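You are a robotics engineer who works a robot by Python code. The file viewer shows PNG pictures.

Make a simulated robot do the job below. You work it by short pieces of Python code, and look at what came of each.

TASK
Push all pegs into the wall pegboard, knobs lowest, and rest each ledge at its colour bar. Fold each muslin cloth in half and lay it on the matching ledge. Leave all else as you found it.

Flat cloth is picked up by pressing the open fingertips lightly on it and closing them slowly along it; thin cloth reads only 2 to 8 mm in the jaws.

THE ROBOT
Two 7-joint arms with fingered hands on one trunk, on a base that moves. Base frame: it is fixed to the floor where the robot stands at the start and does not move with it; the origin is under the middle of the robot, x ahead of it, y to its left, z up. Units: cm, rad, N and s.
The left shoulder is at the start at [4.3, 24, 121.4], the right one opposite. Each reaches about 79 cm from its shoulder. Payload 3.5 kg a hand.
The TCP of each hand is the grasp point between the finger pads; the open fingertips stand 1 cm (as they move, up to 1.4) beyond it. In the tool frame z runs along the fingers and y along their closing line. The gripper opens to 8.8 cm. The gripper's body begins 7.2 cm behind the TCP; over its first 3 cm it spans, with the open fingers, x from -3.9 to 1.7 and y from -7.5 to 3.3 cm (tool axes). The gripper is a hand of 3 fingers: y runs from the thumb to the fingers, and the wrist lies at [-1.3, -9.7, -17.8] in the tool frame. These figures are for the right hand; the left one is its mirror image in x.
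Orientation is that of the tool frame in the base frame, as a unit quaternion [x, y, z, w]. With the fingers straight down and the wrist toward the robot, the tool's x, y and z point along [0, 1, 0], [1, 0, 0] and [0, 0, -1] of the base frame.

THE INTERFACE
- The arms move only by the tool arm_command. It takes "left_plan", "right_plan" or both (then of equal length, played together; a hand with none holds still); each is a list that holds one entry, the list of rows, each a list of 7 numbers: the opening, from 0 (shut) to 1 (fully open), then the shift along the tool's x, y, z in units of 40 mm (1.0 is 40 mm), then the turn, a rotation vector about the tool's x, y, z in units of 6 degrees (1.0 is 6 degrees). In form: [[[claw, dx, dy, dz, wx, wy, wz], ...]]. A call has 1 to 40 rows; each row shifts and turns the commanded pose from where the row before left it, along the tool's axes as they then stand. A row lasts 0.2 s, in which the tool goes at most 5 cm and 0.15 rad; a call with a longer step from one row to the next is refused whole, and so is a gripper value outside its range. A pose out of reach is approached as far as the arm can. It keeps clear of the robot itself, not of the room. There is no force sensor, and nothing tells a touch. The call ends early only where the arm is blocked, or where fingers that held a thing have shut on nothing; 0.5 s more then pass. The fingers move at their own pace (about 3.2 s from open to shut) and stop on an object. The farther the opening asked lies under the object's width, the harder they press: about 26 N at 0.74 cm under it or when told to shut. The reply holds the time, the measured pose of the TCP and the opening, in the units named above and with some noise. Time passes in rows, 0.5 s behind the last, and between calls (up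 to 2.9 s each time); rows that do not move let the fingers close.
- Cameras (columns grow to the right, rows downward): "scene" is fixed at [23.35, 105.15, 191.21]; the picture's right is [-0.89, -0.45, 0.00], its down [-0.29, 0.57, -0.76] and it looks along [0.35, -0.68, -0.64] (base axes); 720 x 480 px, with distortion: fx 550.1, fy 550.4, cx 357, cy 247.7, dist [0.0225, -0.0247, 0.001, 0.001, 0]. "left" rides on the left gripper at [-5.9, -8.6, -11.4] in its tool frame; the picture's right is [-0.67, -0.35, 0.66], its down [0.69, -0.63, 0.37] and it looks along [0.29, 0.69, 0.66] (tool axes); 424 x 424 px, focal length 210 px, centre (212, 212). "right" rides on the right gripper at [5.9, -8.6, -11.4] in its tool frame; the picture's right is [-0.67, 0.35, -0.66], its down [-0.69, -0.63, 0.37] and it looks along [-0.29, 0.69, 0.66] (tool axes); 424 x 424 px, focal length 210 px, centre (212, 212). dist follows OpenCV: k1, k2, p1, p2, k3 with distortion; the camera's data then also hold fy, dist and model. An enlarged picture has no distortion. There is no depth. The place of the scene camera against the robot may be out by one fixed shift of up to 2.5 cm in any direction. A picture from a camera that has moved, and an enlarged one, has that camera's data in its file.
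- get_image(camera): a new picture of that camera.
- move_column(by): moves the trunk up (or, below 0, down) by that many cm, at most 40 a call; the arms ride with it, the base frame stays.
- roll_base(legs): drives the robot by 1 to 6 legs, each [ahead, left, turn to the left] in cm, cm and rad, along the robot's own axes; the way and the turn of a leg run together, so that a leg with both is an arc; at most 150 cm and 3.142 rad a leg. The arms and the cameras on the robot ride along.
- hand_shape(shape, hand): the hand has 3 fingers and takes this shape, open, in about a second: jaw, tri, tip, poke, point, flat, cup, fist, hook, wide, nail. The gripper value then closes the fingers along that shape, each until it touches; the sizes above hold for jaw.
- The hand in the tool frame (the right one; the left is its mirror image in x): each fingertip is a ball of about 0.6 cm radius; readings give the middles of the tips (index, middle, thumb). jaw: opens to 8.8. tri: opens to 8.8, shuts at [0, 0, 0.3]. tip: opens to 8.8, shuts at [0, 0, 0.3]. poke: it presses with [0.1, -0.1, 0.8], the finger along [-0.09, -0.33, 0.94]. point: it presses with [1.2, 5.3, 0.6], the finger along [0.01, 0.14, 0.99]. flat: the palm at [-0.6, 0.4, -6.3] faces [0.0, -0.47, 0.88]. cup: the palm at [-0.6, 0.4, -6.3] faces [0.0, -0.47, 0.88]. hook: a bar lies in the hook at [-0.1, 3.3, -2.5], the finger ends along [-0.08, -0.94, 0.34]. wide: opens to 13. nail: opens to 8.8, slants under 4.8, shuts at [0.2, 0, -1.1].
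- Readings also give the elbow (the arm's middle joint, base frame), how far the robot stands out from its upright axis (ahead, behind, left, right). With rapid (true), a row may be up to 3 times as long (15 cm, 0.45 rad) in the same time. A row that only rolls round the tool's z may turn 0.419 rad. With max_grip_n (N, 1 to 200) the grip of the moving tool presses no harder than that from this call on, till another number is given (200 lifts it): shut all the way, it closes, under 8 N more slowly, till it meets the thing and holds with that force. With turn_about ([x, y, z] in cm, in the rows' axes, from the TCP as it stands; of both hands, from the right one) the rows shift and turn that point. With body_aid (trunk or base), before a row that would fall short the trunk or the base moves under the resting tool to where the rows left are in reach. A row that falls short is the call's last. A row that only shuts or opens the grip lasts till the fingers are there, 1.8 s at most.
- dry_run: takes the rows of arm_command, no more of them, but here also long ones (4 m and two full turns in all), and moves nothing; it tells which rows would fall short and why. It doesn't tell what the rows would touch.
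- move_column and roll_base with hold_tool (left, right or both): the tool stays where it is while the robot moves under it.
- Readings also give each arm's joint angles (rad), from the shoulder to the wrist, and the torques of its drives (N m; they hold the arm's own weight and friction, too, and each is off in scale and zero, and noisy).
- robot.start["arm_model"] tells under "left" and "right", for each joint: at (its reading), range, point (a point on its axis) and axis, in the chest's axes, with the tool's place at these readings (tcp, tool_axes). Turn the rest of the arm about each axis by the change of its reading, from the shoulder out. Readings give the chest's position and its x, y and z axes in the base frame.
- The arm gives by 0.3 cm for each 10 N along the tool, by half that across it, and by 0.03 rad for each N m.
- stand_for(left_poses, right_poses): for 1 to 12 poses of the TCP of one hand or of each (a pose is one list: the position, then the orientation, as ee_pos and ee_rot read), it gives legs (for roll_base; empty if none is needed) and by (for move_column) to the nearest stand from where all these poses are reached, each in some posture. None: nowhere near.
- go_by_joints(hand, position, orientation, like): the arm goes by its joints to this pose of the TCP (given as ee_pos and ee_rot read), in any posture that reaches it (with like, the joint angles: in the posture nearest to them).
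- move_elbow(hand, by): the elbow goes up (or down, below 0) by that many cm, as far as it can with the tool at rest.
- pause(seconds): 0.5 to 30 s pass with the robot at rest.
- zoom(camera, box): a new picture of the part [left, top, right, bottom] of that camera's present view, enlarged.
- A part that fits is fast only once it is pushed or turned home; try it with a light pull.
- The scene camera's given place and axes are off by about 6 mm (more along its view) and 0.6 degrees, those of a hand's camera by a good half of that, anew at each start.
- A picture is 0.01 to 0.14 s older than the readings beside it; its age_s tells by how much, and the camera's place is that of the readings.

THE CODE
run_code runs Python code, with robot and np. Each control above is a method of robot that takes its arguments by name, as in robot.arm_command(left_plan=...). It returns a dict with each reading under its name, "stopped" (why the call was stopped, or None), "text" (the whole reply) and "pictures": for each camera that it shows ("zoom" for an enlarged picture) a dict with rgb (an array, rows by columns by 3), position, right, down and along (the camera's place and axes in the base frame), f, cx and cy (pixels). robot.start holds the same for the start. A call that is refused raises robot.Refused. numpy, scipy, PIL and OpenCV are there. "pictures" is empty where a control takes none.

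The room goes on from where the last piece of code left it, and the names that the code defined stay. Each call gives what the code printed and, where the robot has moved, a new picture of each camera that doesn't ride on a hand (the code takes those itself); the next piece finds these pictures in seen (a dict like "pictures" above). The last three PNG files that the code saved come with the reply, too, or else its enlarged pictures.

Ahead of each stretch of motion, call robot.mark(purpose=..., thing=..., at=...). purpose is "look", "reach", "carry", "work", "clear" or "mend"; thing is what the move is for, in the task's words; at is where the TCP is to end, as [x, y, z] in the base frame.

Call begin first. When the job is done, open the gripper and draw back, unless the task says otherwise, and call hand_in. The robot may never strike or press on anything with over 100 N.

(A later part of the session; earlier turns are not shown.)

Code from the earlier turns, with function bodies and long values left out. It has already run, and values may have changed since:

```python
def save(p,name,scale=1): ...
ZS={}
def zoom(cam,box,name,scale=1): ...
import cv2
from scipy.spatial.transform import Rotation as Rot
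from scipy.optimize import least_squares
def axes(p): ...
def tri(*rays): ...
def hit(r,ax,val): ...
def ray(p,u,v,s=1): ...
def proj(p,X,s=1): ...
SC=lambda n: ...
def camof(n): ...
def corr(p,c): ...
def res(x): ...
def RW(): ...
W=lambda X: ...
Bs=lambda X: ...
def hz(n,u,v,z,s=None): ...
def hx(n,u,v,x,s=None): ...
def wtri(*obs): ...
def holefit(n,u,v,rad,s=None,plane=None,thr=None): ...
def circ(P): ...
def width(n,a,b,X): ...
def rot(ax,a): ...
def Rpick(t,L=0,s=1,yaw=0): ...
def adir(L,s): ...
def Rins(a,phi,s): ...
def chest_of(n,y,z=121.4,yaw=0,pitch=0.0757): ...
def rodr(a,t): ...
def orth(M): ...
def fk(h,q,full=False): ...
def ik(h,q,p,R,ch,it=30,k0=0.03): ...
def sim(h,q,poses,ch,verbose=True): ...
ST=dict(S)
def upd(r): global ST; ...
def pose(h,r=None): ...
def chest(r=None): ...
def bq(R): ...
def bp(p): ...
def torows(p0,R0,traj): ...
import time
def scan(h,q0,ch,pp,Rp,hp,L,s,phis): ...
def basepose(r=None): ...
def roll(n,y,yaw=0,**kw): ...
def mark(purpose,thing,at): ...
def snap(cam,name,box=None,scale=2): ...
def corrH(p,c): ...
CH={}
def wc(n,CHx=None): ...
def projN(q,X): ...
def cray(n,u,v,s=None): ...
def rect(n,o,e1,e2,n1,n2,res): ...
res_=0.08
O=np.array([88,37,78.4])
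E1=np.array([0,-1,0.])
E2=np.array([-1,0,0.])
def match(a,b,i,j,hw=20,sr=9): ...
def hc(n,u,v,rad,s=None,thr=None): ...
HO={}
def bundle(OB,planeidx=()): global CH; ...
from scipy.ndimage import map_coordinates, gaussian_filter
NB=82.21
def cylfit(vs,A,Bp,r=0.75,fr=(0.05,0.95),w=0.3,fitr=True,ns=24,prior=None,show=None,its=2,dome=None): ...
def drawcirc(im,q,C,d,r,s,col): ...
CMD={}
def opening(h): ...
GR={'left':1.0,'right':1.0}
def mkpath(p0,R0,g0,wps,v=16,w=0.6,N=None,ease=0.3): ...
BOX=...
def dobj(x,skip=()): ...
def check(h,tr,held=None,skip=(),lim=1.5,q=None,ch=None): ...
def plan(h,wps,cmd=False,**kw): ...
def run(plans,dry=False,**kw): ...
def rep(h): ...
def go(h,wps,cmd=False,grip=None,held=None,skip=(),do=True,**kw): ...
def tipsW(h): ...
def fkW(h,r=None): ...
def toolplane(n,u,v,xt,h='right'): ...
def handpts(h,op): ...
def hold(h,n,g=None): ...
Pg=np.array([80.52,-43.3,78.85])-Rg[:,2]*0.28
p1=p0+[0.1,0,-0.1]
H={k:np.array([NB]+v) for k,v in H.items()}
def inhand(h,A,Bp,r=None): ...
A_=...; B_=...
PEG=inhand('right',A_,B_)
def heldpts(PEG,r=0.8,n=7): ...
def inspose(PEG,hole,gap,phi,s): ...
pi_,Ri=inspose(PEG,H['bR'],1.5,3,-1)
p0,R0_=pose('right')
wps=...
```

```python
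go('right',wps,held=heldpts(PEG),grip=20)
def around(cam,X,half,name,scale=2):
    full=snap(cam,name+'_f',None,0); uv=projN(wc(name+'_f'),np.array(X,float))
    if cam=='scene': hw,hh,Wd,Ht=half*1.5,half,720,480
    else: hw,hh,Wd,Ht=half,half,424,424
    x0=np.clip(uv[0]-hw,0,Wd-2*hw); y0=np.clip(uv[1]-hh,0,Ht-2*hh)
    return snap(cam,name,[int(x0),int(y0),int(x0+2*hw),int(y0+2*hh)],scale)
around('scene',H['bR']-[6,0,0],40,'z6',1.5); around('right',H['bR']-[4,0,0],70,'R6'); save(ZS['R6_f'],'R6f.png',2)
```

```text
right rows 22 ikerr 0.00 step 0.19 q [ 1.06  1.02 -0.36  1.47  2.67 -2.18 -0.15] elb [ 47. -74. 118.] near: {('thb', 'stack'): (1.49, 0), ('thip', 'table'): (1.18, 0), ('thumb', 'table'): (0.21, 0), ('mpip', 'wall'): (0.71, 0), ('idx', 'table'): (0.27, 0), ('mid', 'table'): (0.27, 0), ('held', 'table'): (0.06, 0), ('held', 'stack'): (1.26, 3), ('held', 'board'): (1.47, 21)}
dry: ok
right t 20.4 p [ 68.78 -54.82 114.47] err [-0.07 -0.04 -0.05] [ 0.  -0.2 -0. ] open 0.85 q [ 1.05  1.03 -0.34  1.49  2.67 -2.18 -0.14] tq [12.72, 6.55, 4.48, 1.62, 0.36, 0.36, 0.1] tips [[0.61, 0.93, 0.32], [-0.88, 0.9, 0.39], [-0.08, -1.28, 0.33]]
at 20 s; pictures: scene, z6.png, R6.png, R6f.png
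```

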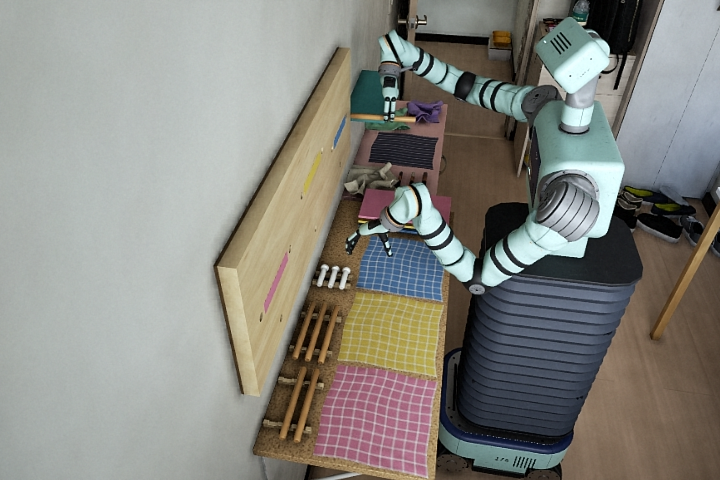

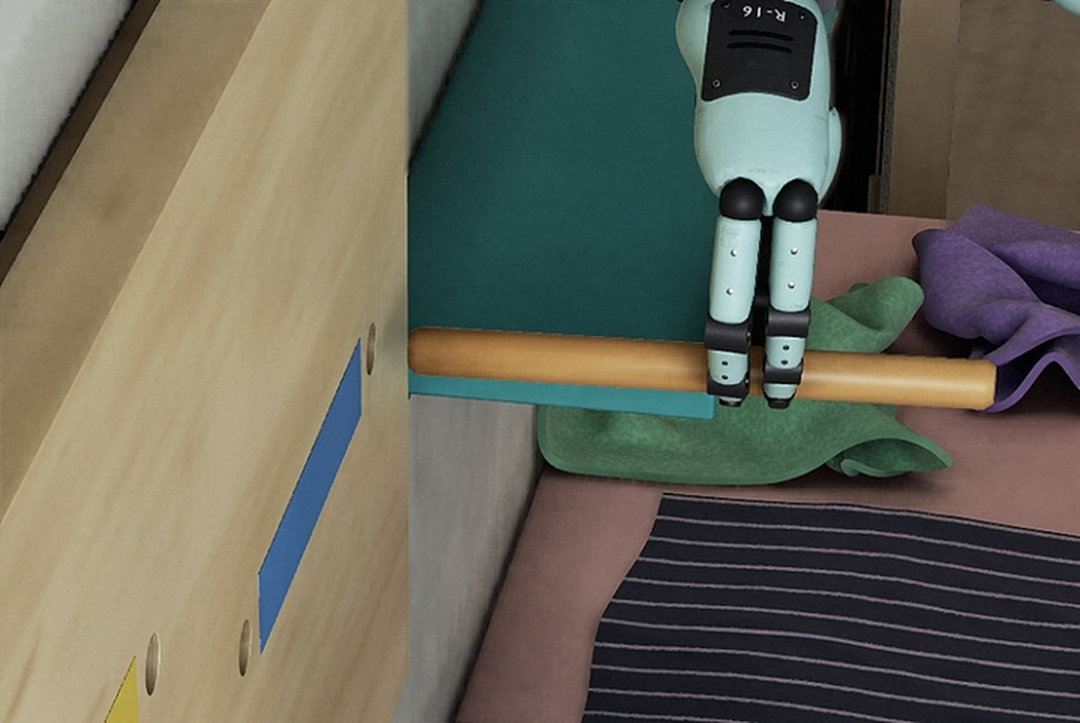

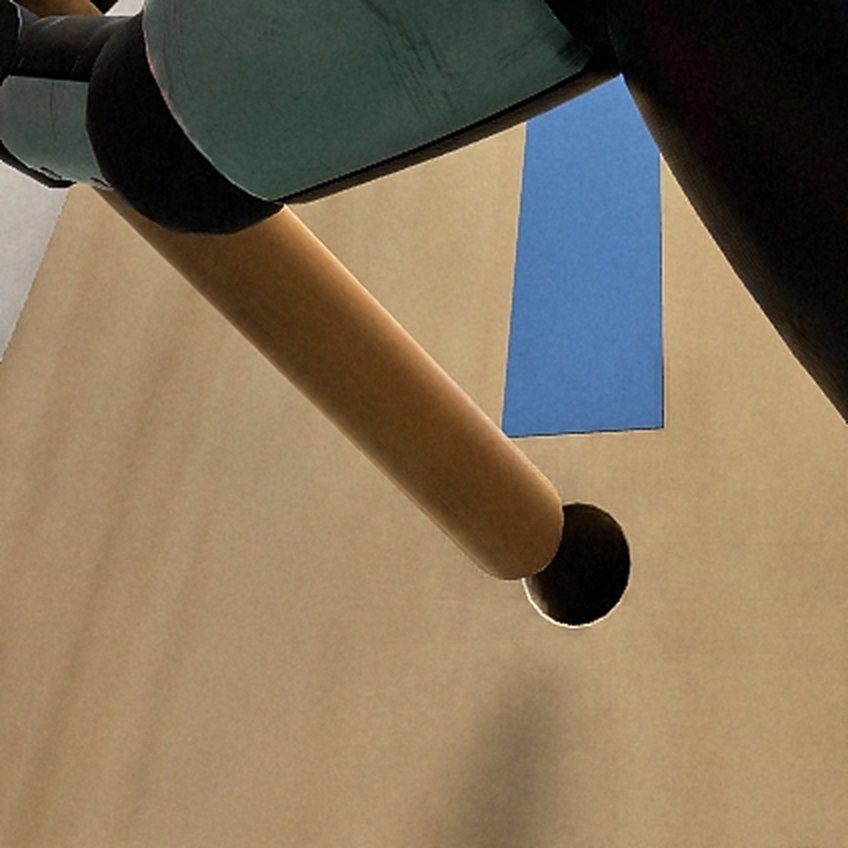

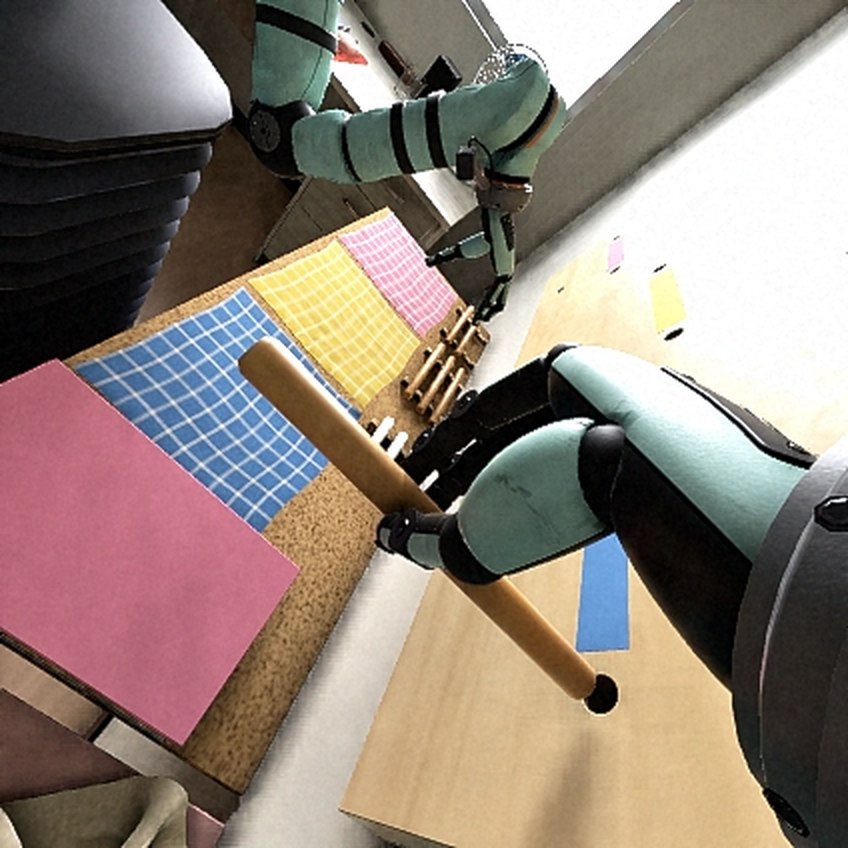

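```python
def ringfit(n,C,r=0.86,w=0.35,show=None):
    q=wc(n); im=gaussian_filter(q['rgb'].astype(float).mean(2),0.8); C=np.array(C,float)
    for it in range(3):
        P=[]; ww=w/(1+it)
        for t in np.linspace(0,2*np.pi,72,endpoint=False):
            d=np.array([0,np.cos(t),np.sin(t)]); ss=np.linspace(-ww,ww,41); uv=projN(q,C+d*(r+ss[:,None]))-0.5
            if uv.min()<1 or uv[:,0].max()>im.shape[1]-2 or uv[:,1].max()>im.shape[0]-2: continue
            pr=map_coordinates(im,[uv[:,1],uv[:,0]],order=1); g=gaussian_filter(np.gradient(pr),1); k=g.argmax()
            if k<1 or k>39 or pr[min(40,k+8)]-pr[max(0,k-8)]<8: continue
            P.append((C+d*(r+ss[k]))[1:])
        P=np.array(P)
        if len(P)<12: print('ring: too few',n); return C,r
        s=least_squares(lambda x:np.r_[(np.linalg.norm(P-x[:2],axis=1)-x[2])/0.02,(x[2]-0.85)/0.01],np.r_[C[1:],r],loss='cauchy'); C[1:]=s.x[:2]; r=s.x[2]
    print('ring',n,C,'r %.3f'%r,len(P),int((np.abs(s.fun)<2).sum())); return C,r
def pin(n,Cseen,Ctrue):
    # turn this view a hair so that the seen hole lies on the nominal one
    p=dict(ZS[n]); o=wc(n)['position']; a=Bs(Cseen-o); b=Bs(Ctrue-o); a/=np.linalg.norm(a); b/=np.linalg.norm(b); Rr=Rot.from_rotvec(np.cross(a,b)).as_matrix()
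    for k in('right','down','along'): p[k]=Rr@np.array(p[k])
    ZS[n+'p']=p; return n+'p'
c1,_=ringfit('R6',H['bR']); c2,_=ringfit('z6',H['bR'])
print(tri(*[(wc(n)['position'],(c-wc(n)['position'])/np.linalg.norm(c-wc(n)['position'])) for n,c in(('R6',c1),('z6',c2))]))
print(hx('z6',371,349,NB),hx('z6',244,648,NB),hx('z6',152,664,NB))
p,R=pose('right'); A_,B_=p+R@PEG[0],p+R@PEG[1]
A_,B_,_=cylfit([('z6',(0.03,0.25)),('z6',(0.55,0.97)),('R6_f',(0.03,0.3)),('R6',(0.62,0.96))],A_,B_,r=0.8,w=0.4,fitr=False,its=3,show='c.png')
print(inhand('right',A_,B_), hit(cray('z6',408,351),1,B_[1]),hit(cray('z6',996,386),1,A_[1]))
```

```text
ring R6 [ 82.21  -54.455 114.171] r 0.865 58 57
ring z6 [ 82.21  -55.226 114.016] r 0.864 38 29
(array([ 82.054, -54.563, 114.316]), [0.05, 0.05])
[ 82.21  -55.337 113.961] [ 82.21  -34.927 114.156] [ 82.21  -23.378 120.215]
cyl [ 61.322 -55.043 114.704] [ 80.644 -54.865 114.294] r 0.790 n 186 inl 161 med 0.010
(array([ 7.465,  0.102, -0.236]), array([-11.847,  -0.552,   0.158])) [ 80.857 -54.865 114.245] [ 61.23  -55.043 114.692]
at 20 s; pictures: none, as the robot has not moved
```

```python
hole=np.array([82.08,-54.56,114.31])
d=(B_-A_)/np.linalg.norm(B_-A_); B_=B_+d*0.18
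PEG=inhand('right',A_,B_)
def align(h,PEG,hole):
    p,R=pose(h); d=R@(PEG[1]-PEG[0]); d/=np.linalg.norm(d); R1=Rot.from_rotvec(np.cross(d,[1,0,0])).as_matrix()@R
    return hole-R1@PEG[1],R1
ph,Rh=align('right',PEG,hole); ex=np.array([1.,0,0])
mark('work','loose peg',ph+2*ex)
p0,R0_,tr=plan('right',[(ph-0.6*ex,Rh,0,2),(ph+0.4*ex,Rh,0,1.5),(ph+2*ex,Rh,0,2.5)])
run({'right':(p0,R0_,tr)})
around('scene',H['bR']-[6,0,0],40,'z7',1.5); around('right',H['bR']-[4,0,0],70,'R7')
print(hit(cray('z6',996,386),1,A_[1]))
```

```text
right t 23.3 p [ 72.11 -54.35 114.11] err [ 0.07  0.06 -0.12] [-0.   0.1  0.3] open 0.0 q [ 1.12  0.96 -0.37  1.34  2.61 -2.2  -0.2 ] tq [12.98, 6.66, 4.16, 2.0, 0.37, 0.35, 0.13] tips [[0.5, 0.52, 0.43], [-0.99, 0.24, 0.23], [-0.07, -0.3, 0.36]]
STOPPED stopped in row 11 (right hand): the held thing left the tool; the commanded pose is now the measured one
[ 61.23  -55.043 114.692]
at 24 s; pictures: scene, z7.png, R7.png
```

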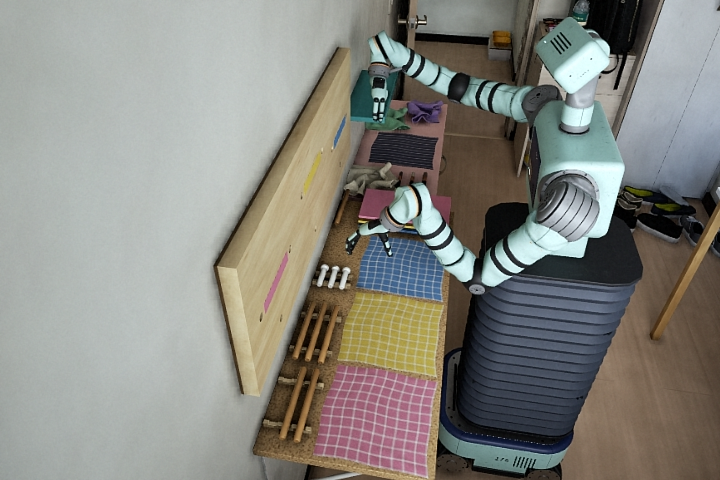

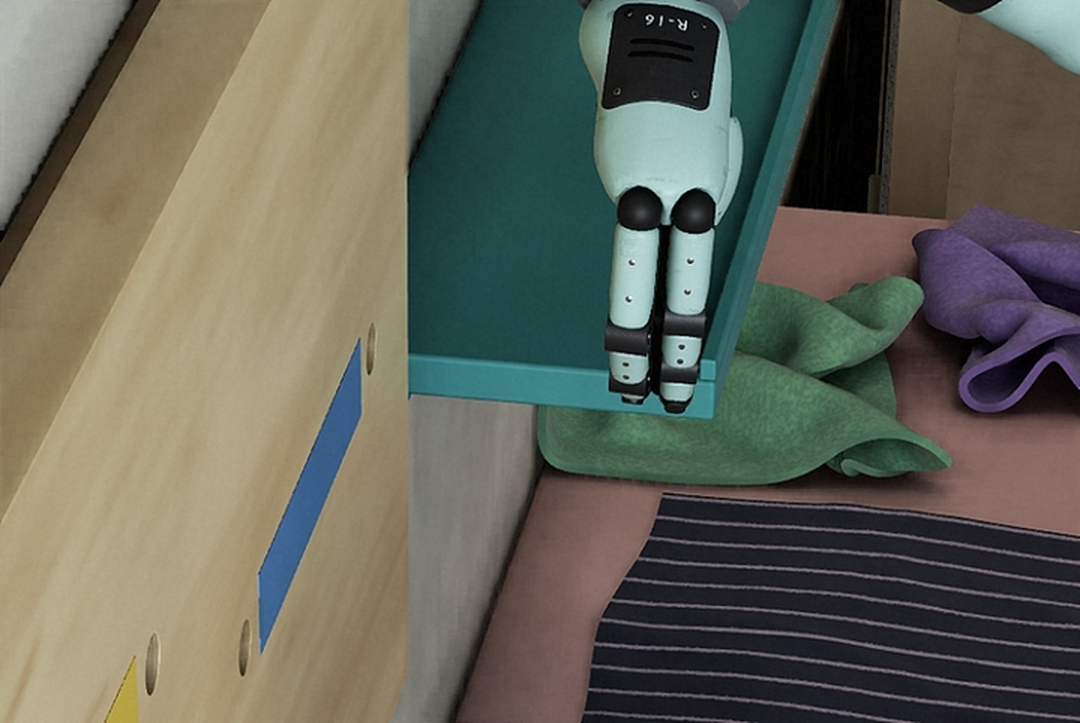

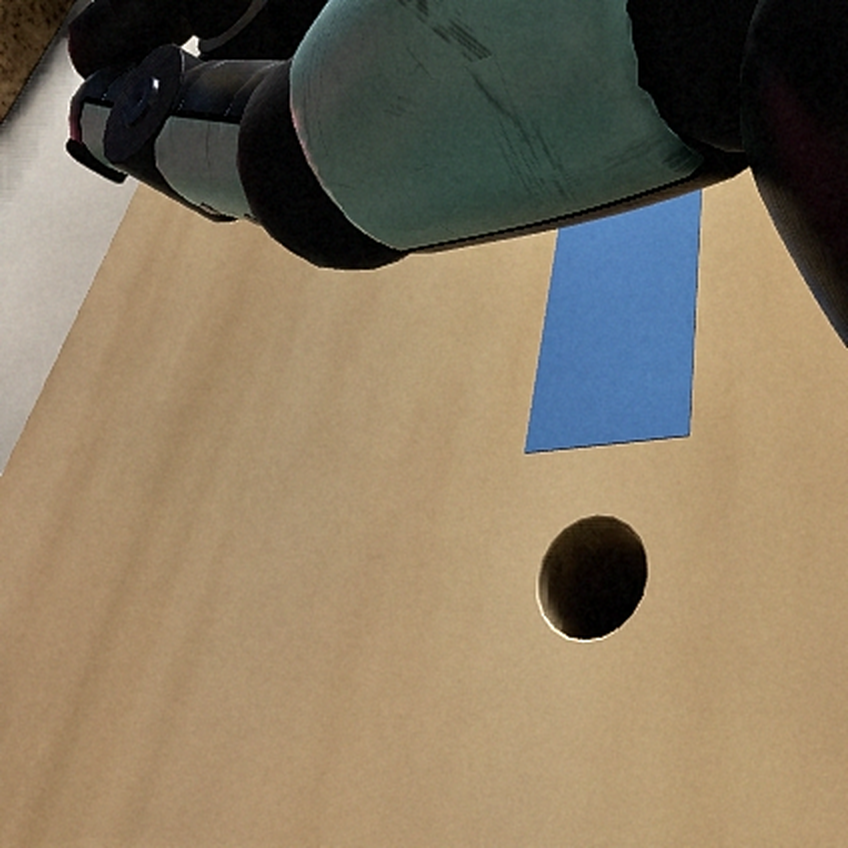

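```python
c3,_=ringfit('R7',H['bR'])
rays=[(wc(n)['position'],(c-wc(n)['position'])/np.linalg.norm(c-wc(n)['position'])) for n,c in(('R6',c1),('z6',c2),('R7',c3))]
print(tri(*rays), tri(rays[0],rays[2]), tri(rays[0],cray('rD',774,401)),tri(rays[2],cray('rD',774,401)))
snap('scene','z8',[310,170,430,250],1.5)
snap('right','R8')
print(ST['text'])
```

```text
ring R7 [ 82.21  -54.462 114.153] r 0.868 72 73
(array([ 82.046, -54.568, 114.302]), [0.03, 0.06, 0.03]) (array([ 82.111, -54.514, 114.226]), [0.01, 0.01]) (array([ 81.95 , -54.607, 114.286]), [0.04, 0.04]) (array([ 81.965, -54.621, 114.283]), [0.04, 0.04])
t: 23.3
left_ee_pos: [67.65, 9.8, 99.6]
left_ee_rot: [0.593, 0.805, -0.001, -0.003]
left_opening: 8.77
left_shape: jaw
left_fingertips: [[-0.52, 4.78, 0.12], [0.92, 4.95, 0.35], [-0.05, -5.02, 0.11]]
left_joint angles: [0.538, -0.147, 0.126, 2.143, 0.754, -2.459, 0.871]
left_joint torques: [8.95, -1.03, -1.28, 3.99, 0.02, 0.11, -0.01]
left_elbow: [40.9, 1.1, 95.5]
right_ee_pos: [84.82, -30.96, 114.11]
right_ee_rot: [-0.166, 0.986, 0.027, 0.006]
right_opening: 0.0
right_shape: jaw
right_fingertips: [[0.5, 0.52, 0.43], [-0.99, 0.24, 0.23], [-0.07, -0.3, 0.36]]
right_joint angles: [1.124, 0.955, -0.372, 1.344, 2.606, -2.199, -0.195]
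right_joint torques: [12.98, 6.66, 4.16, 2.0, 0.37, 0.35, 0.13]
right_elbow: [67.8, -54.6, 117.8]
right joints allow a turn about the tool's z of: [3.491, -0.175]
trunk travel left (down, up): [-28.9, 16.5]
robot x, y, heading: [28.76, -21.66, 0.299]
stands out: [58.0, 25.0, 31.0, 50.0]
chest position: [27.97, -22.21, 121.37]
chest axes: [[0.9525, 0.2946, -0.077], [-0.2954, 0.9554, 0.0009], [0.0738, 0.0218, 0.997]]
stopped in row 11 (right hand): the held thing left the tool; the commanded pose is now the measured one
at 26 s; pictures: z8.png, R8.png
```

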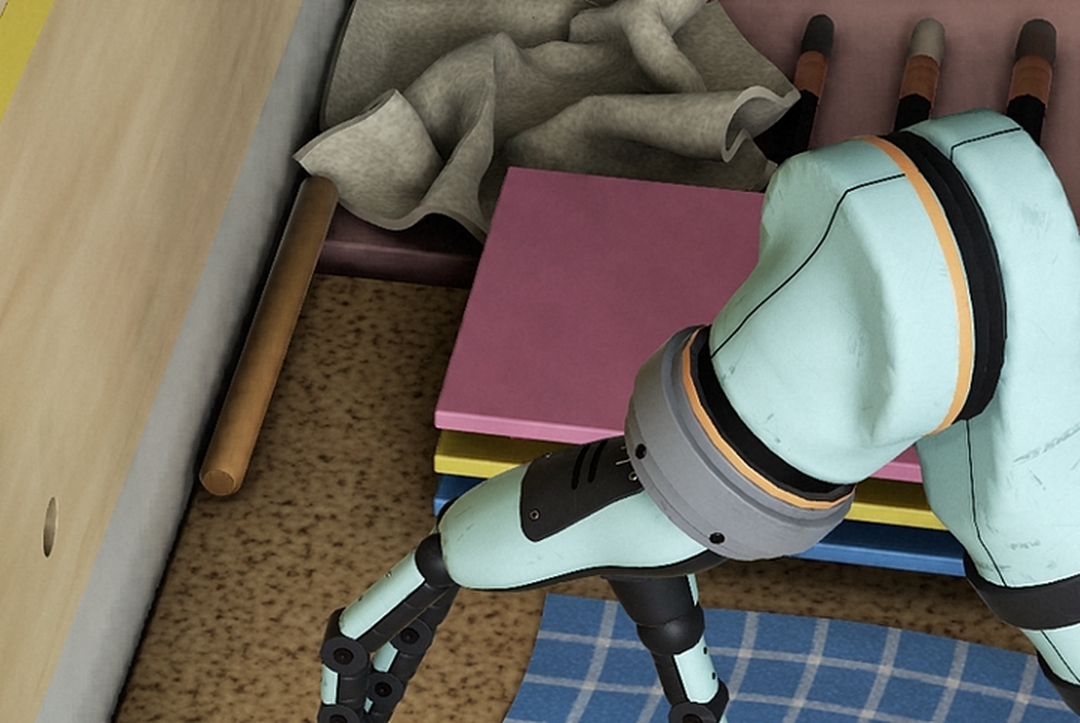

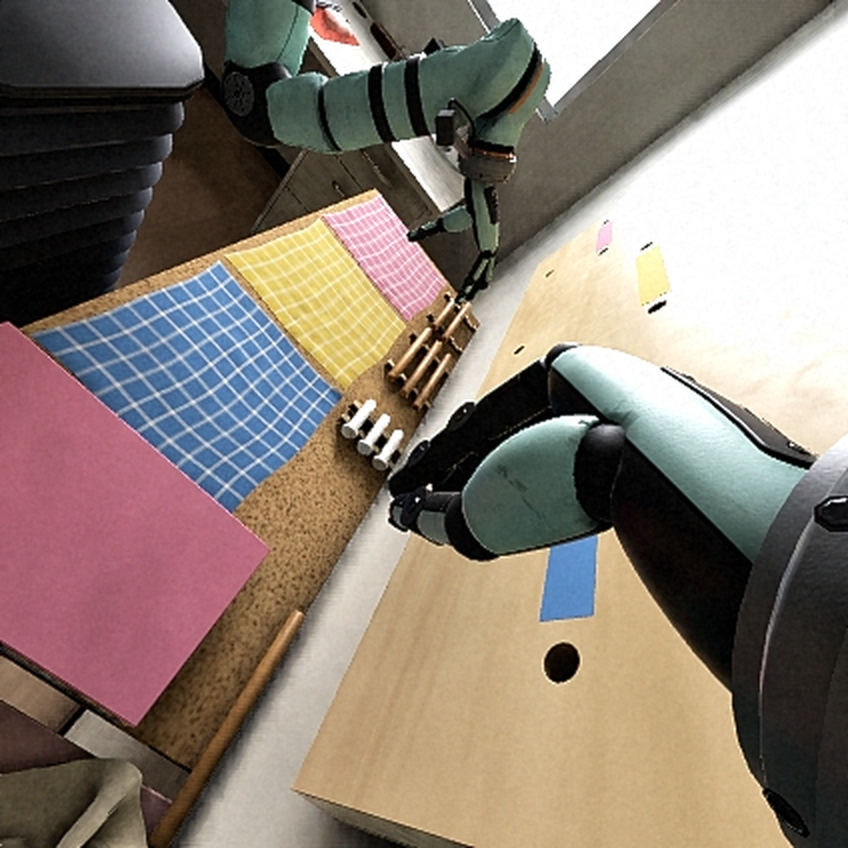

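View /workdir/runs/start0/c.png

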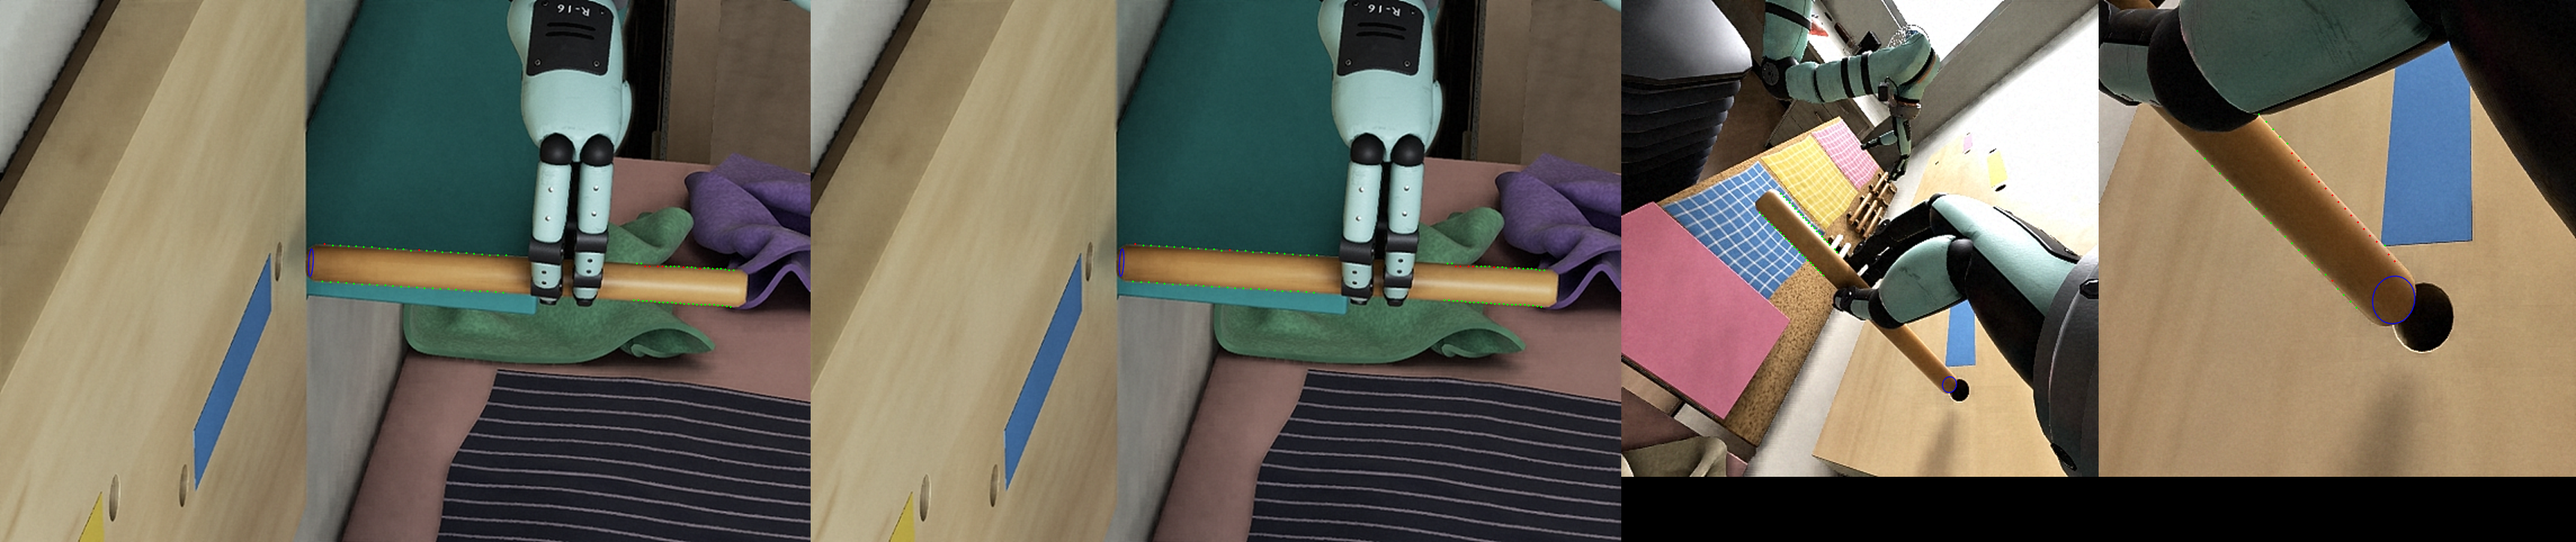

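```python
snap('right','R9',[0,250,174,424]); snap('scene','z9',[310,170,430,250],0)
print(wtri(('z8',220,482),('R8',297,617)))
A_,B_,_=cylfit([('z9',(0.05,0.95)),('R9',(0.05,0.95))],(85.1,-46.6,79.0),(85.1,-65.5,81),r=0.8,w=0.6,fitr=False,its=4,show='c.png')
print(hit(cray('z9',220,482),2,A_[2]),hit(cray('z9',320,190),2,B_[2]))
print('wall base',[hz('z9',*v,78.2) for v in[(117,720),(150,625),(180,540)]],[hz('R8',*v,78.2) for v in[(310,607),(345,560),(375,510)]])
```

```text
(array([ 84.856, -46.834,  78.966]), [0.04, 0.04])
cyl [ 84.926 -46.626  78.598] [ 85.16  -65.568  80.953] r 0.800 n 48 inl 17 med 0.059
[ 85.    -47.319  78.598] [ 84.306 -63.342  80.953]
wall base [array([ 85.866, -33.816,  78.2  ]), array([ 85.863, -39.16 ,  78.2  ]), array([ 85.843, -44.158,  78.2  ])] [array([ 85.854, -44.836,  78.2  ]), array([ 86.674, -37.613,  78.2  ]), array([ 86.786, -28.756,  78.2  ])]
at 26 s; pictures: R9.png, c.png
```

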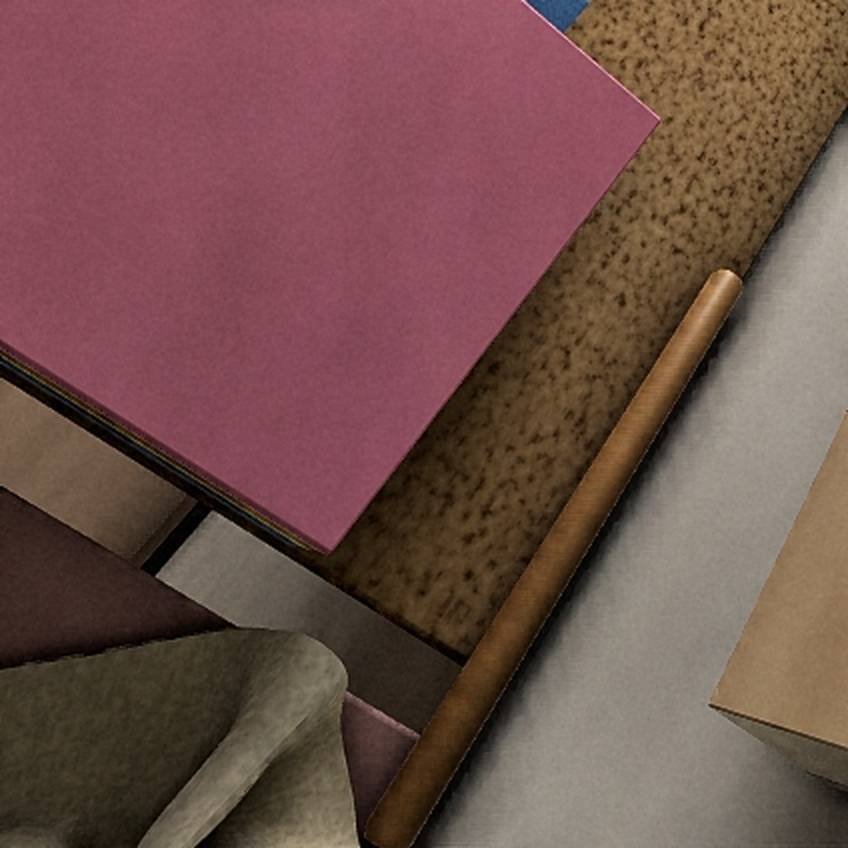

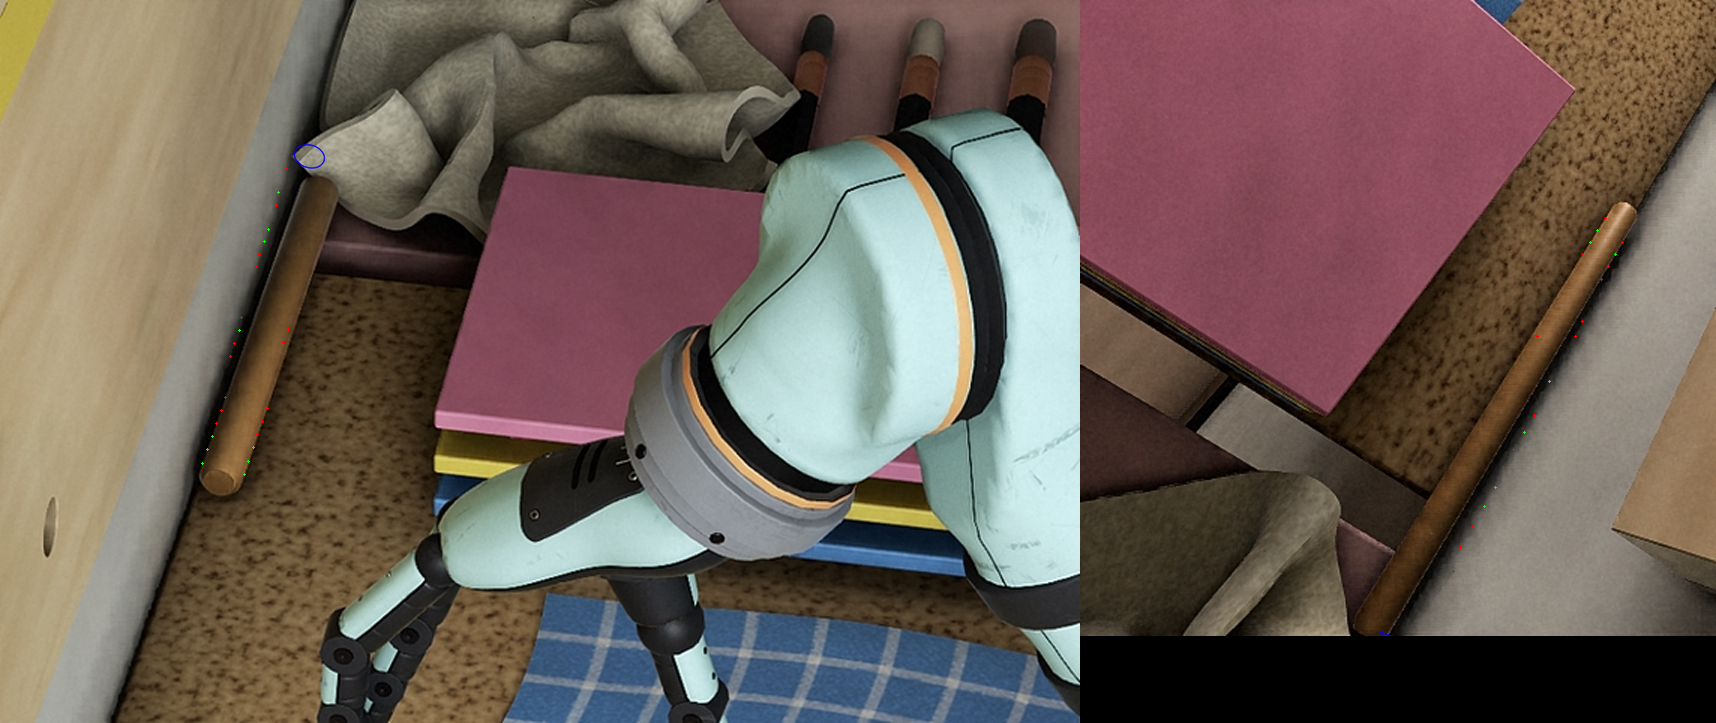

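View /workdir/runs/start0/c.png

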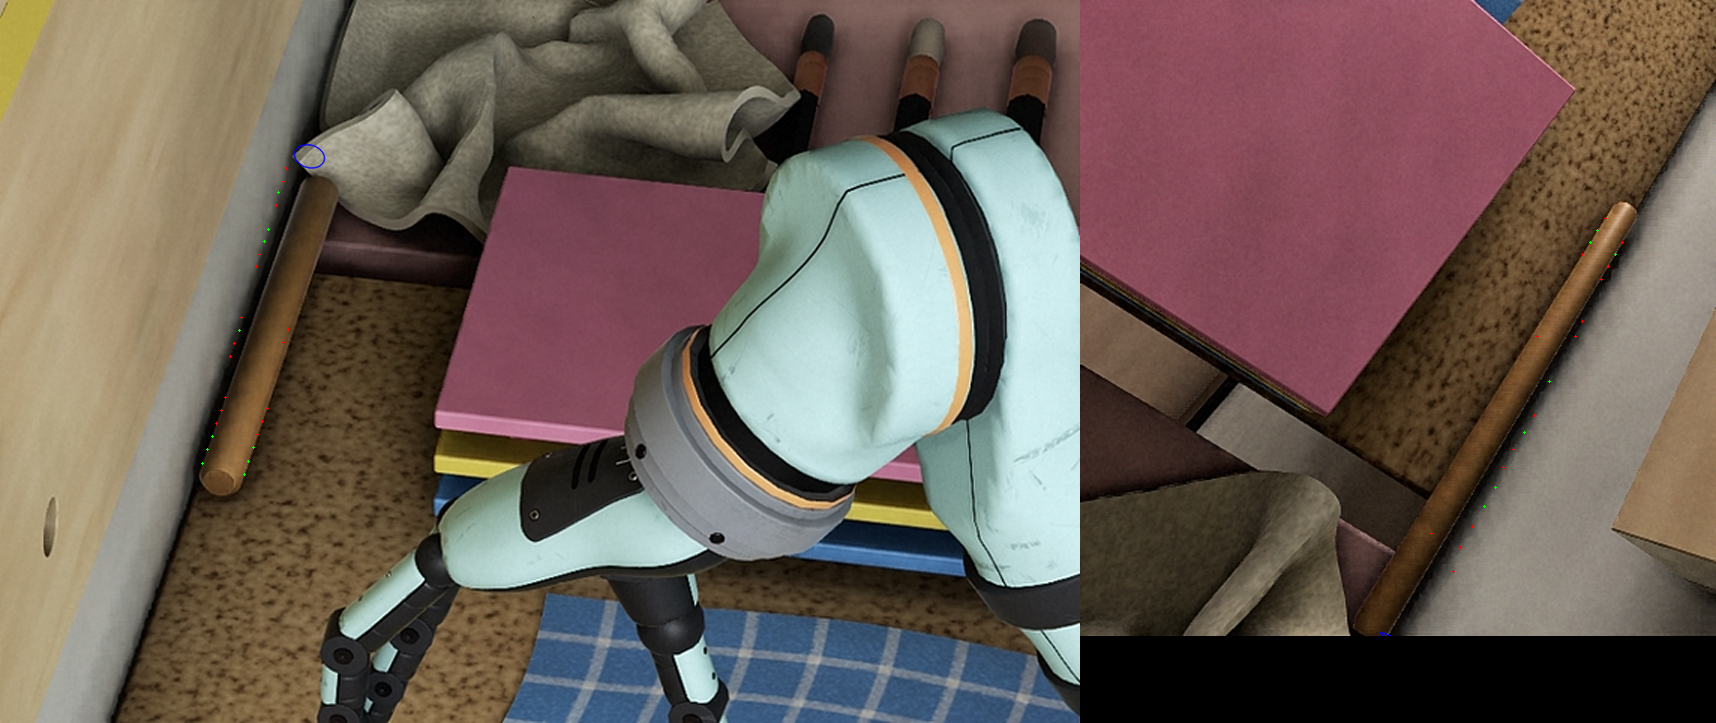

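```python
print(wtri(('z9',320,192),('R9',392,835)),wtri(('z9',220,482),('R9',727,280)))
A_,B_,_=cylfit([('z9',(0.05,0.95)),('R9',(0.05,0.95))],(84.9,-46.8,79.0),(84.9,-66,79.0),r=0.8,w=0.25,fitr=False,its=2,show='c.png')
print('ledge corners',wtri(('R9',660,120),('z9',435,412)),wtri(('R9',331,552),('z9',509,167)))
print('board corner',wtri(('R9',709,705),('rD',287,843)))
print('dresser edge',wtri(('R9',420,740),('z9',325,238)), hz('R9',465,660,78.15))
```

```text
(array([ 84.782, -65.579,  79.313]), [0.03, 0.03]) (array([ 84.806, -46.638,  79.12 ]), [0.04, 0.04])
cyl [ 85.016 -46.799  78.677] [ 84.87  -66.001  78.982] r 0.812 n 95 inl 93 med 0.006
ledge corners (array([ 76.569, -45.477,  84.304]), [0.05, 0.05]) (array([ 76.502, -61.26 ,  84.358]), [0.01, 0.01])
board corner (array([ 81.969, -61.001,  98.394]), [0.03, 0.03])
dresser edge (array([ 84.184, -63.533,  78.566]), [0.02, 0.02]) [ 84.202 -61.358  78.15 ]
at 26 s; pictures: c.png
```

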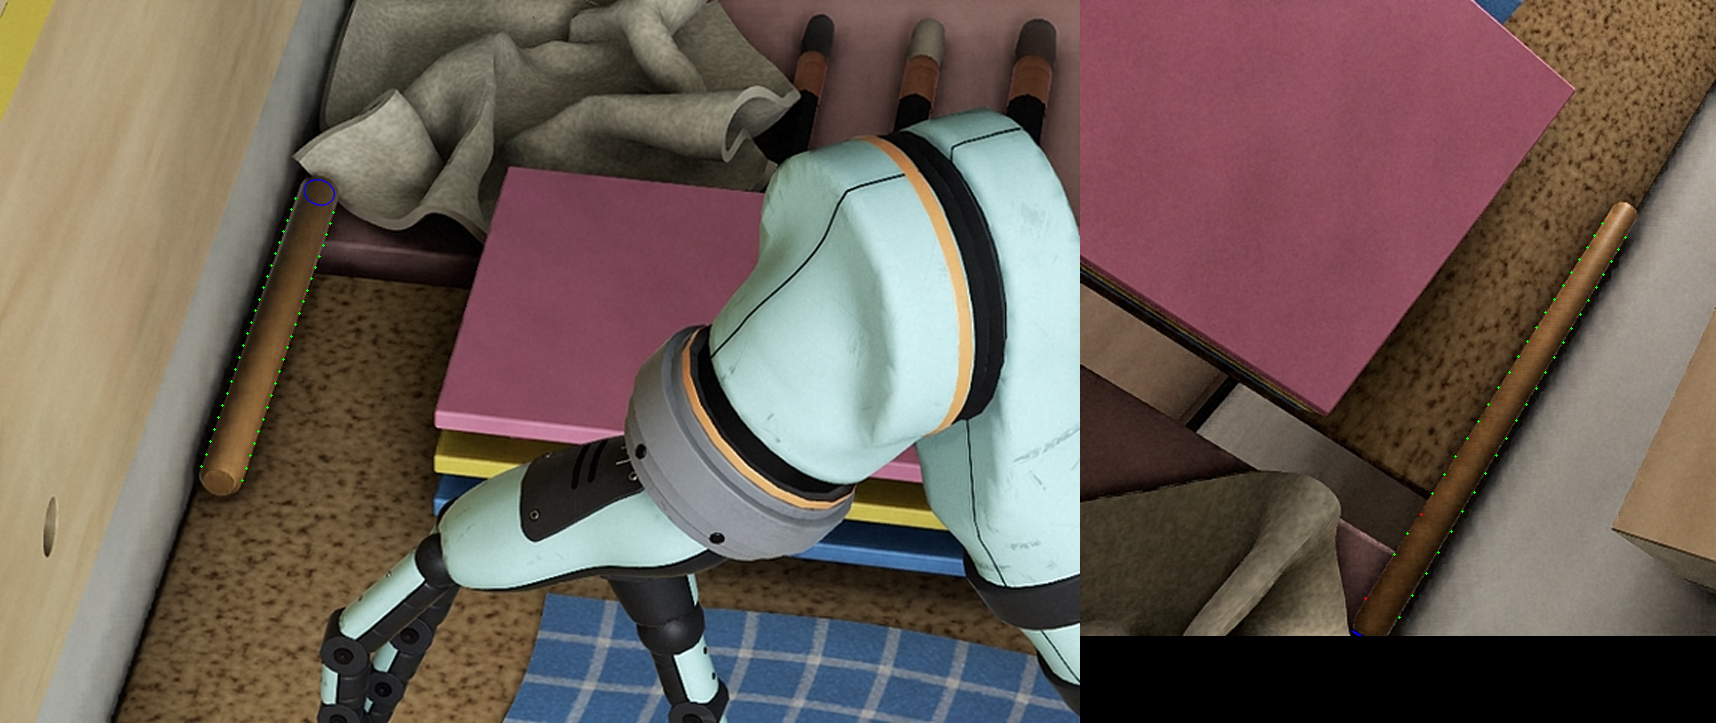

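```python
snap('right','R10',[10,110,190,290],0); snap('right','R11',[110,85,260,235],0); snap('right','R12',[240,90,350,200],2)
snap('left','L10',[212,150,424,362],0)
def matchall(views,refs=('zI','zB','zA','zF'),minobs=3,thr=0.8):
    G={}
    for n in list(refs)+views: G[n]=cv2.GaussianBlur(rect(n,O,E1,E2,1260,540,res_).astype(np.float32).mean(2),(0,0),1.3)
    out=[]; P=lambda i,j:O+E1*i*res_+E2*j*res_
    pts=[(nn,yy) for nn in np.arange(49,71,3.0) for yy in np.arange(-42,33,3.5)]+[(nn,yy) for nn in(74.6,77,79.4,81.8,84) for yy in np.arange(-43,-27,2.5)]
    for nn,yy in pts:
        i=int(round((O[1]-yy)/res_)); j=int(round((O[0]-nn)/res_))
        for ref in refs:
            if G[ref][j-21:j+22,i-21:i+22].min()>5: break
        ob=[(ref,*projN(wc(ref),P(i,j)))]
        for n in views:
            m=match(G[ref],G[n],i,j)
            if m: ob.append((n,*projN(wc(n),P(*m))))
        if len(ob)>=minobs: out.append(ob)
    print(len(out),{n:sum(o[0]==n for ob in out for o in ob) for n in views}); return out
O=np.array([88,37,78.3])
OBS=matchall(['L0','lA','R0','rA','L1','R1','l1a','r1a','R2','R4','R8','R10','R11','L10'])
def ro(n,C): c,_=ringfit(n,C); return (n,*projN(wc(n),c))
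HO['bR']=[ro('rD',H['bR']),ro('R6',H['bR']+[0,.3,-.1]),ro('R7',H['bR']+[0,.3,-.1]),('z6',371/1.5,349/1.5)]
HO['kR']=[ro('rD',H['kR']),ro('r1b',H['kR']),('z8',50/1.5,527/1.5)]
HO['lc']=[('R9',330,60),('z9',435/1.5,412/1.5),('R2',433/2,642/2),('R4',529/2,632/2),('rB',187/2,637/2)]
HO['bc']=[('R9',709/2,705/2),('rD',287/2,843/2),('R7_f',294/2,791/2)]
X=bundle(list(HO.values())+OBS); print(dict(zip(HO,X))); Xt=X[len(HO):]
print('bare',np.median(Xt[Xt[:,0]>73,2]),(Xt[:,0]>73).sum(),'cloth',np.percentile(Xt[Xt[:,0]<72,2],[10,50,90]))
print(np.linalg.lstsq(np.c_[Xt[:,:2]-[60,-10],np.ones(len(Xt))],Xt[:,2],rcond=None)[0])
```

```text
142 {'L0': 88, 'lA': 67, 'R0': 74, 'rA': 75, 'L1': 42, 'R1': 34, 'l1a': 10, 'r1a': 28, 'R2': 12, 'R4': 7, 'R8': 116, 'R10': 106, 'R11': 83, 'L10': 13}
ring rD [ 82.21  -54.83  114.289] r 0.855 72 72
ring R6 [ 82.21  -54.455 114.172] r 0.864 58 57
ring R7 [ 82.21  -54.462 114.153] r 0.867 72 73
ring rD [ 82.21  -44.759 103.264] r 0.853 72 72
ring r1b [ 82.21  -44.77  103.239] r 0.860 72 73
{'scene': array([ 0.295,  0.805, -0.375,  0.001, -0.001,  0.004]), 'left': array([ 0.09 ,  0.07 ,  0.261,  0.001,  0.001, -0.004]), 'right': array([ 0.129, -0.048, -0.295, -0.001,  0.003,  0.001])} rms 0.47877848355580205 med 0.025281727628020948
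{'kR': array([ 90.041, -47.774, 101.369]), 'kM': array([ 82.202, -13.157, 103.293]), 'pR': array([ 82.218,   8.303, 114.356]), 'bR': array([ 82.012, -54.606, 114.292]), 'lc': array([ 76.481, -45.401,  83.778]), 'bc': array([ 82.04 , -61.02 ,  98.398])}
bare 78.34917025280122 22 cloth [78.446 78.509 78.563]
[-0.006  0.002 78.501]
at 26 s; pictures: R12.png
```

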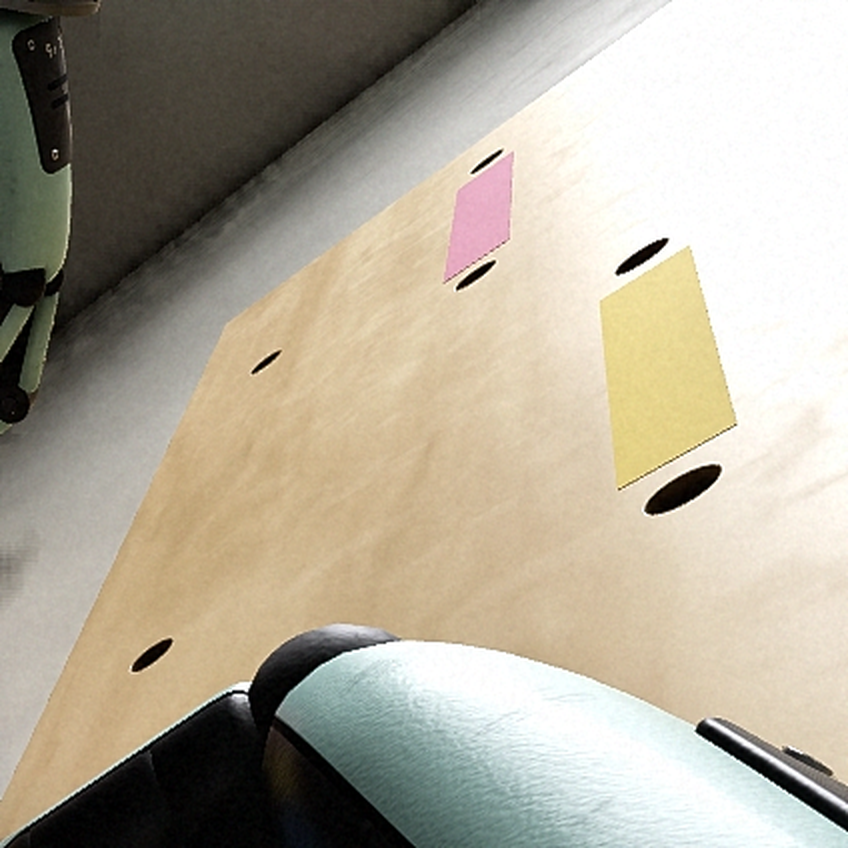

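```python
from scipy.sparse import lil_matrix
def bundle(OB,sp=0.05,sr=0.0012):
    global CH
    X0=np.array([tri(*[cray(n,u,v,1) for n,u,v in ob])[0] for ob in OB])
    vs=sorted({o[0] for ob in OB for o in ob}); idx={n:np.array([(k,o[1],o[2]) for k,ob in enumerate(OB) for o in ob if o[0]==n]) for n in vs}
    key=lambda n:None if ZS[n]['cam']=='scene' else (ZS[n]['cam'],)+tuple(np.round(np.array(ZS[n]['position'])/1.0))
    gs=sorted({key(n) for n in vs}-{None}); ng=len(gs); ci={'scene':0,'left':6,'right':12}; n0=18+6*ng
    def f(x):
        X=x[n0:].reshape(-1,3); r=[]
        for n in vs:
            cam=ZS[n]['cam']; c=x[ci[cam]:ci[cam]+6].copy()
            if key(n): g=18+6*gs.index(key(n)); c+=x[g:g+6]
            q=wc(n,{cam:c}); a=idx[n]; Xi=X[a[:,0].astype(int)]; dep=(Xi-q['position'])@q['along']
            r.append(((projN(q,Xi)-a[:,1:])*dep[:,None]/q['f']/0.03).ravel())
        r=np.concatenate(r); r=np.sign(r)*np.sqrt(2*np.log1p(r*r/2))
        return np.r_[r,x[0:3]/1.3,x[3:6]/0.008,x[6:9]/0.25,x[9:12]/0.005,x[12:15]/0.25,x[15:18]/0.005,x[18:n0]/np.tile([sp]*3+[sr]*3,ng)]
    x=np.r_[CH['scene'],CH['left'],CH['right'],np.zeros(6*ng),X0.ravel()]
    for it in range(25):
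        r0=f(x); J=np.zeros((len(r0),len(x)))
        for j in range(n0):
            d=np.zeros(len(x)); d[j]=1e-6; J[:,j]=(f(x+d)-r0)/1e-6
        own=np.concatenate([np.repeat(idx[n][:,0].astype(int),2) for n in vs])
        for c in range(3):
            d=np.zeros(len(x)); d[n0+c::3]=1e-6; J[np.arange(len(own)),n0+3*own+c]=((f(x+d)-r0)/1e-6)[:len(own)]
        Hs=J.T@J; dx=-np.linalg.solve(Hs+1e-6*np.diag(np.diag(Hs))+1e-6*np.eye(len(x)),J.T@r0); a=1
        while (f(x+a*dx)**2).sum()>(r0**2).sum() and a>0.01: a/=2
        x=x+a*dx
        if (r0**2).sum()-(f(x)**2).sum()<0.02: break
    CH={'scene':x[0:6],'left':x[6:12],'right':x[12:18]}
    print(it,{k:np.r_[v[:3],v[3:]*1000] for k,v in CH.items()},'med',np.median(np.abs(r0))*0.03)
    for g,k in enumerate(gs): print(k[0],[int(v) for v in k[1:]],x[18+6*g:21+6*g],x[21+6*g:24+6*g]*1000)
    return x[n0:].reshape(-1,3)
HO.pop('lc')
HO['kR']=HO['kR'][:2]+[('zD',556/1.5,408.5/1.5)]
HO['kM']=HO['kM'][:2]+[('z8',50/1.5,527/1.5),('R12',152/2,655.5/2)]
HO['pR']+=[('R12',476/2,275.5/2)]
HO['pL']=[('R12',487/2,161.5/2),('zA',330/1.5,115/1.5)]
HO['kL']=[('R12',266/2,362/2),('zA',416/1.5,119/1.5)]
HO['yL']=[('R12',642.5/2,256.5/2),('zB',76/1.5,143/1.5)]
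HO['yR']=[('R12',683/2,489.5/2),('z6',152.5/1.5,664/1.5)]
t0=time.time(); X=bundle(list(HO.values())+OBS); print(time.time()-t0)
for k,v in zip(HO,X): print(k,v)
Xt=X[len(HO):]
print('bare',np.median(Xt[Xt[:,0]>73,2]),(Xt[:,0]>73).sum(),'cloth',np.percentile(Xt[Xt[:,0]<72,2],[10,50,90]))
print(np.linalg.lstsq(np.c_[Xt[:,:2]-[60,-10],np.ones(len(Xt))],Xt[:,2],rcond=None)[0])
```

```text
5 {'scene': array([ 0.145,  0.959, -0.303,  1.076, -2.555,  3.415]), 'left': array([ 0.07 ,  0.178,  0.284,  0.729, -0.766, -4.66 ]), 'right': array([ 0.024, -0.125, -0.33 ,  1.905,  2.364,  1.534])} med 0.0039072215153530395
left [38, 13, 111] [ 0.001 -0.009  0.008] [-0.052 -0.048 -0.044]
left [61, 2, 111] [0.002 0.017 0.003] [ 0.094  0.004 -0.224]
right [36, -7, 107] [ 0.016  0.001 -0.015] [-0.255 -0.238 -0.095]
right [65, -18, 107] [ 0.003 -0.001  0.006] [ 0.121 -0.027  0.256]
right [78, -13, 92] [0.008 0.003 0.003] [ 0.052 -0.078 -0.103]
right [79, -43, 125] [-0.009  0.005  0.   ] [ 0.056  0.096 -0.085]
right [79, -15, 90] [-0.011 -0.018 -0.009] [-0.125  0.062 -0.229]
right [82, -42, 125] [-0.007  0.005  0.002] [0.261 0.321 0.346]
1.4273688793182373
kR [ 82.117 -44.661 103.214]
kM [ 82.143 -13.09  103.228]
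pR [ 82.204   8.347 114.274]
bR [ 81.991 -54.622 114.22 ]
bc [ 82.047 -61.12   98.311]
pL [ 82.296  28.402 114.264]
kL [ 82.245  18.375 103.271]
yL [ 82.192  -3.097 120.246]
yR [ 82.093 -23.145 120.229]
bare 78.21537137263763 22 cloth [78.298 78.32  78.361]
[-0.002  0.001 78.32 ]
at 26 s; pictures: none, as the robot has not moved
```

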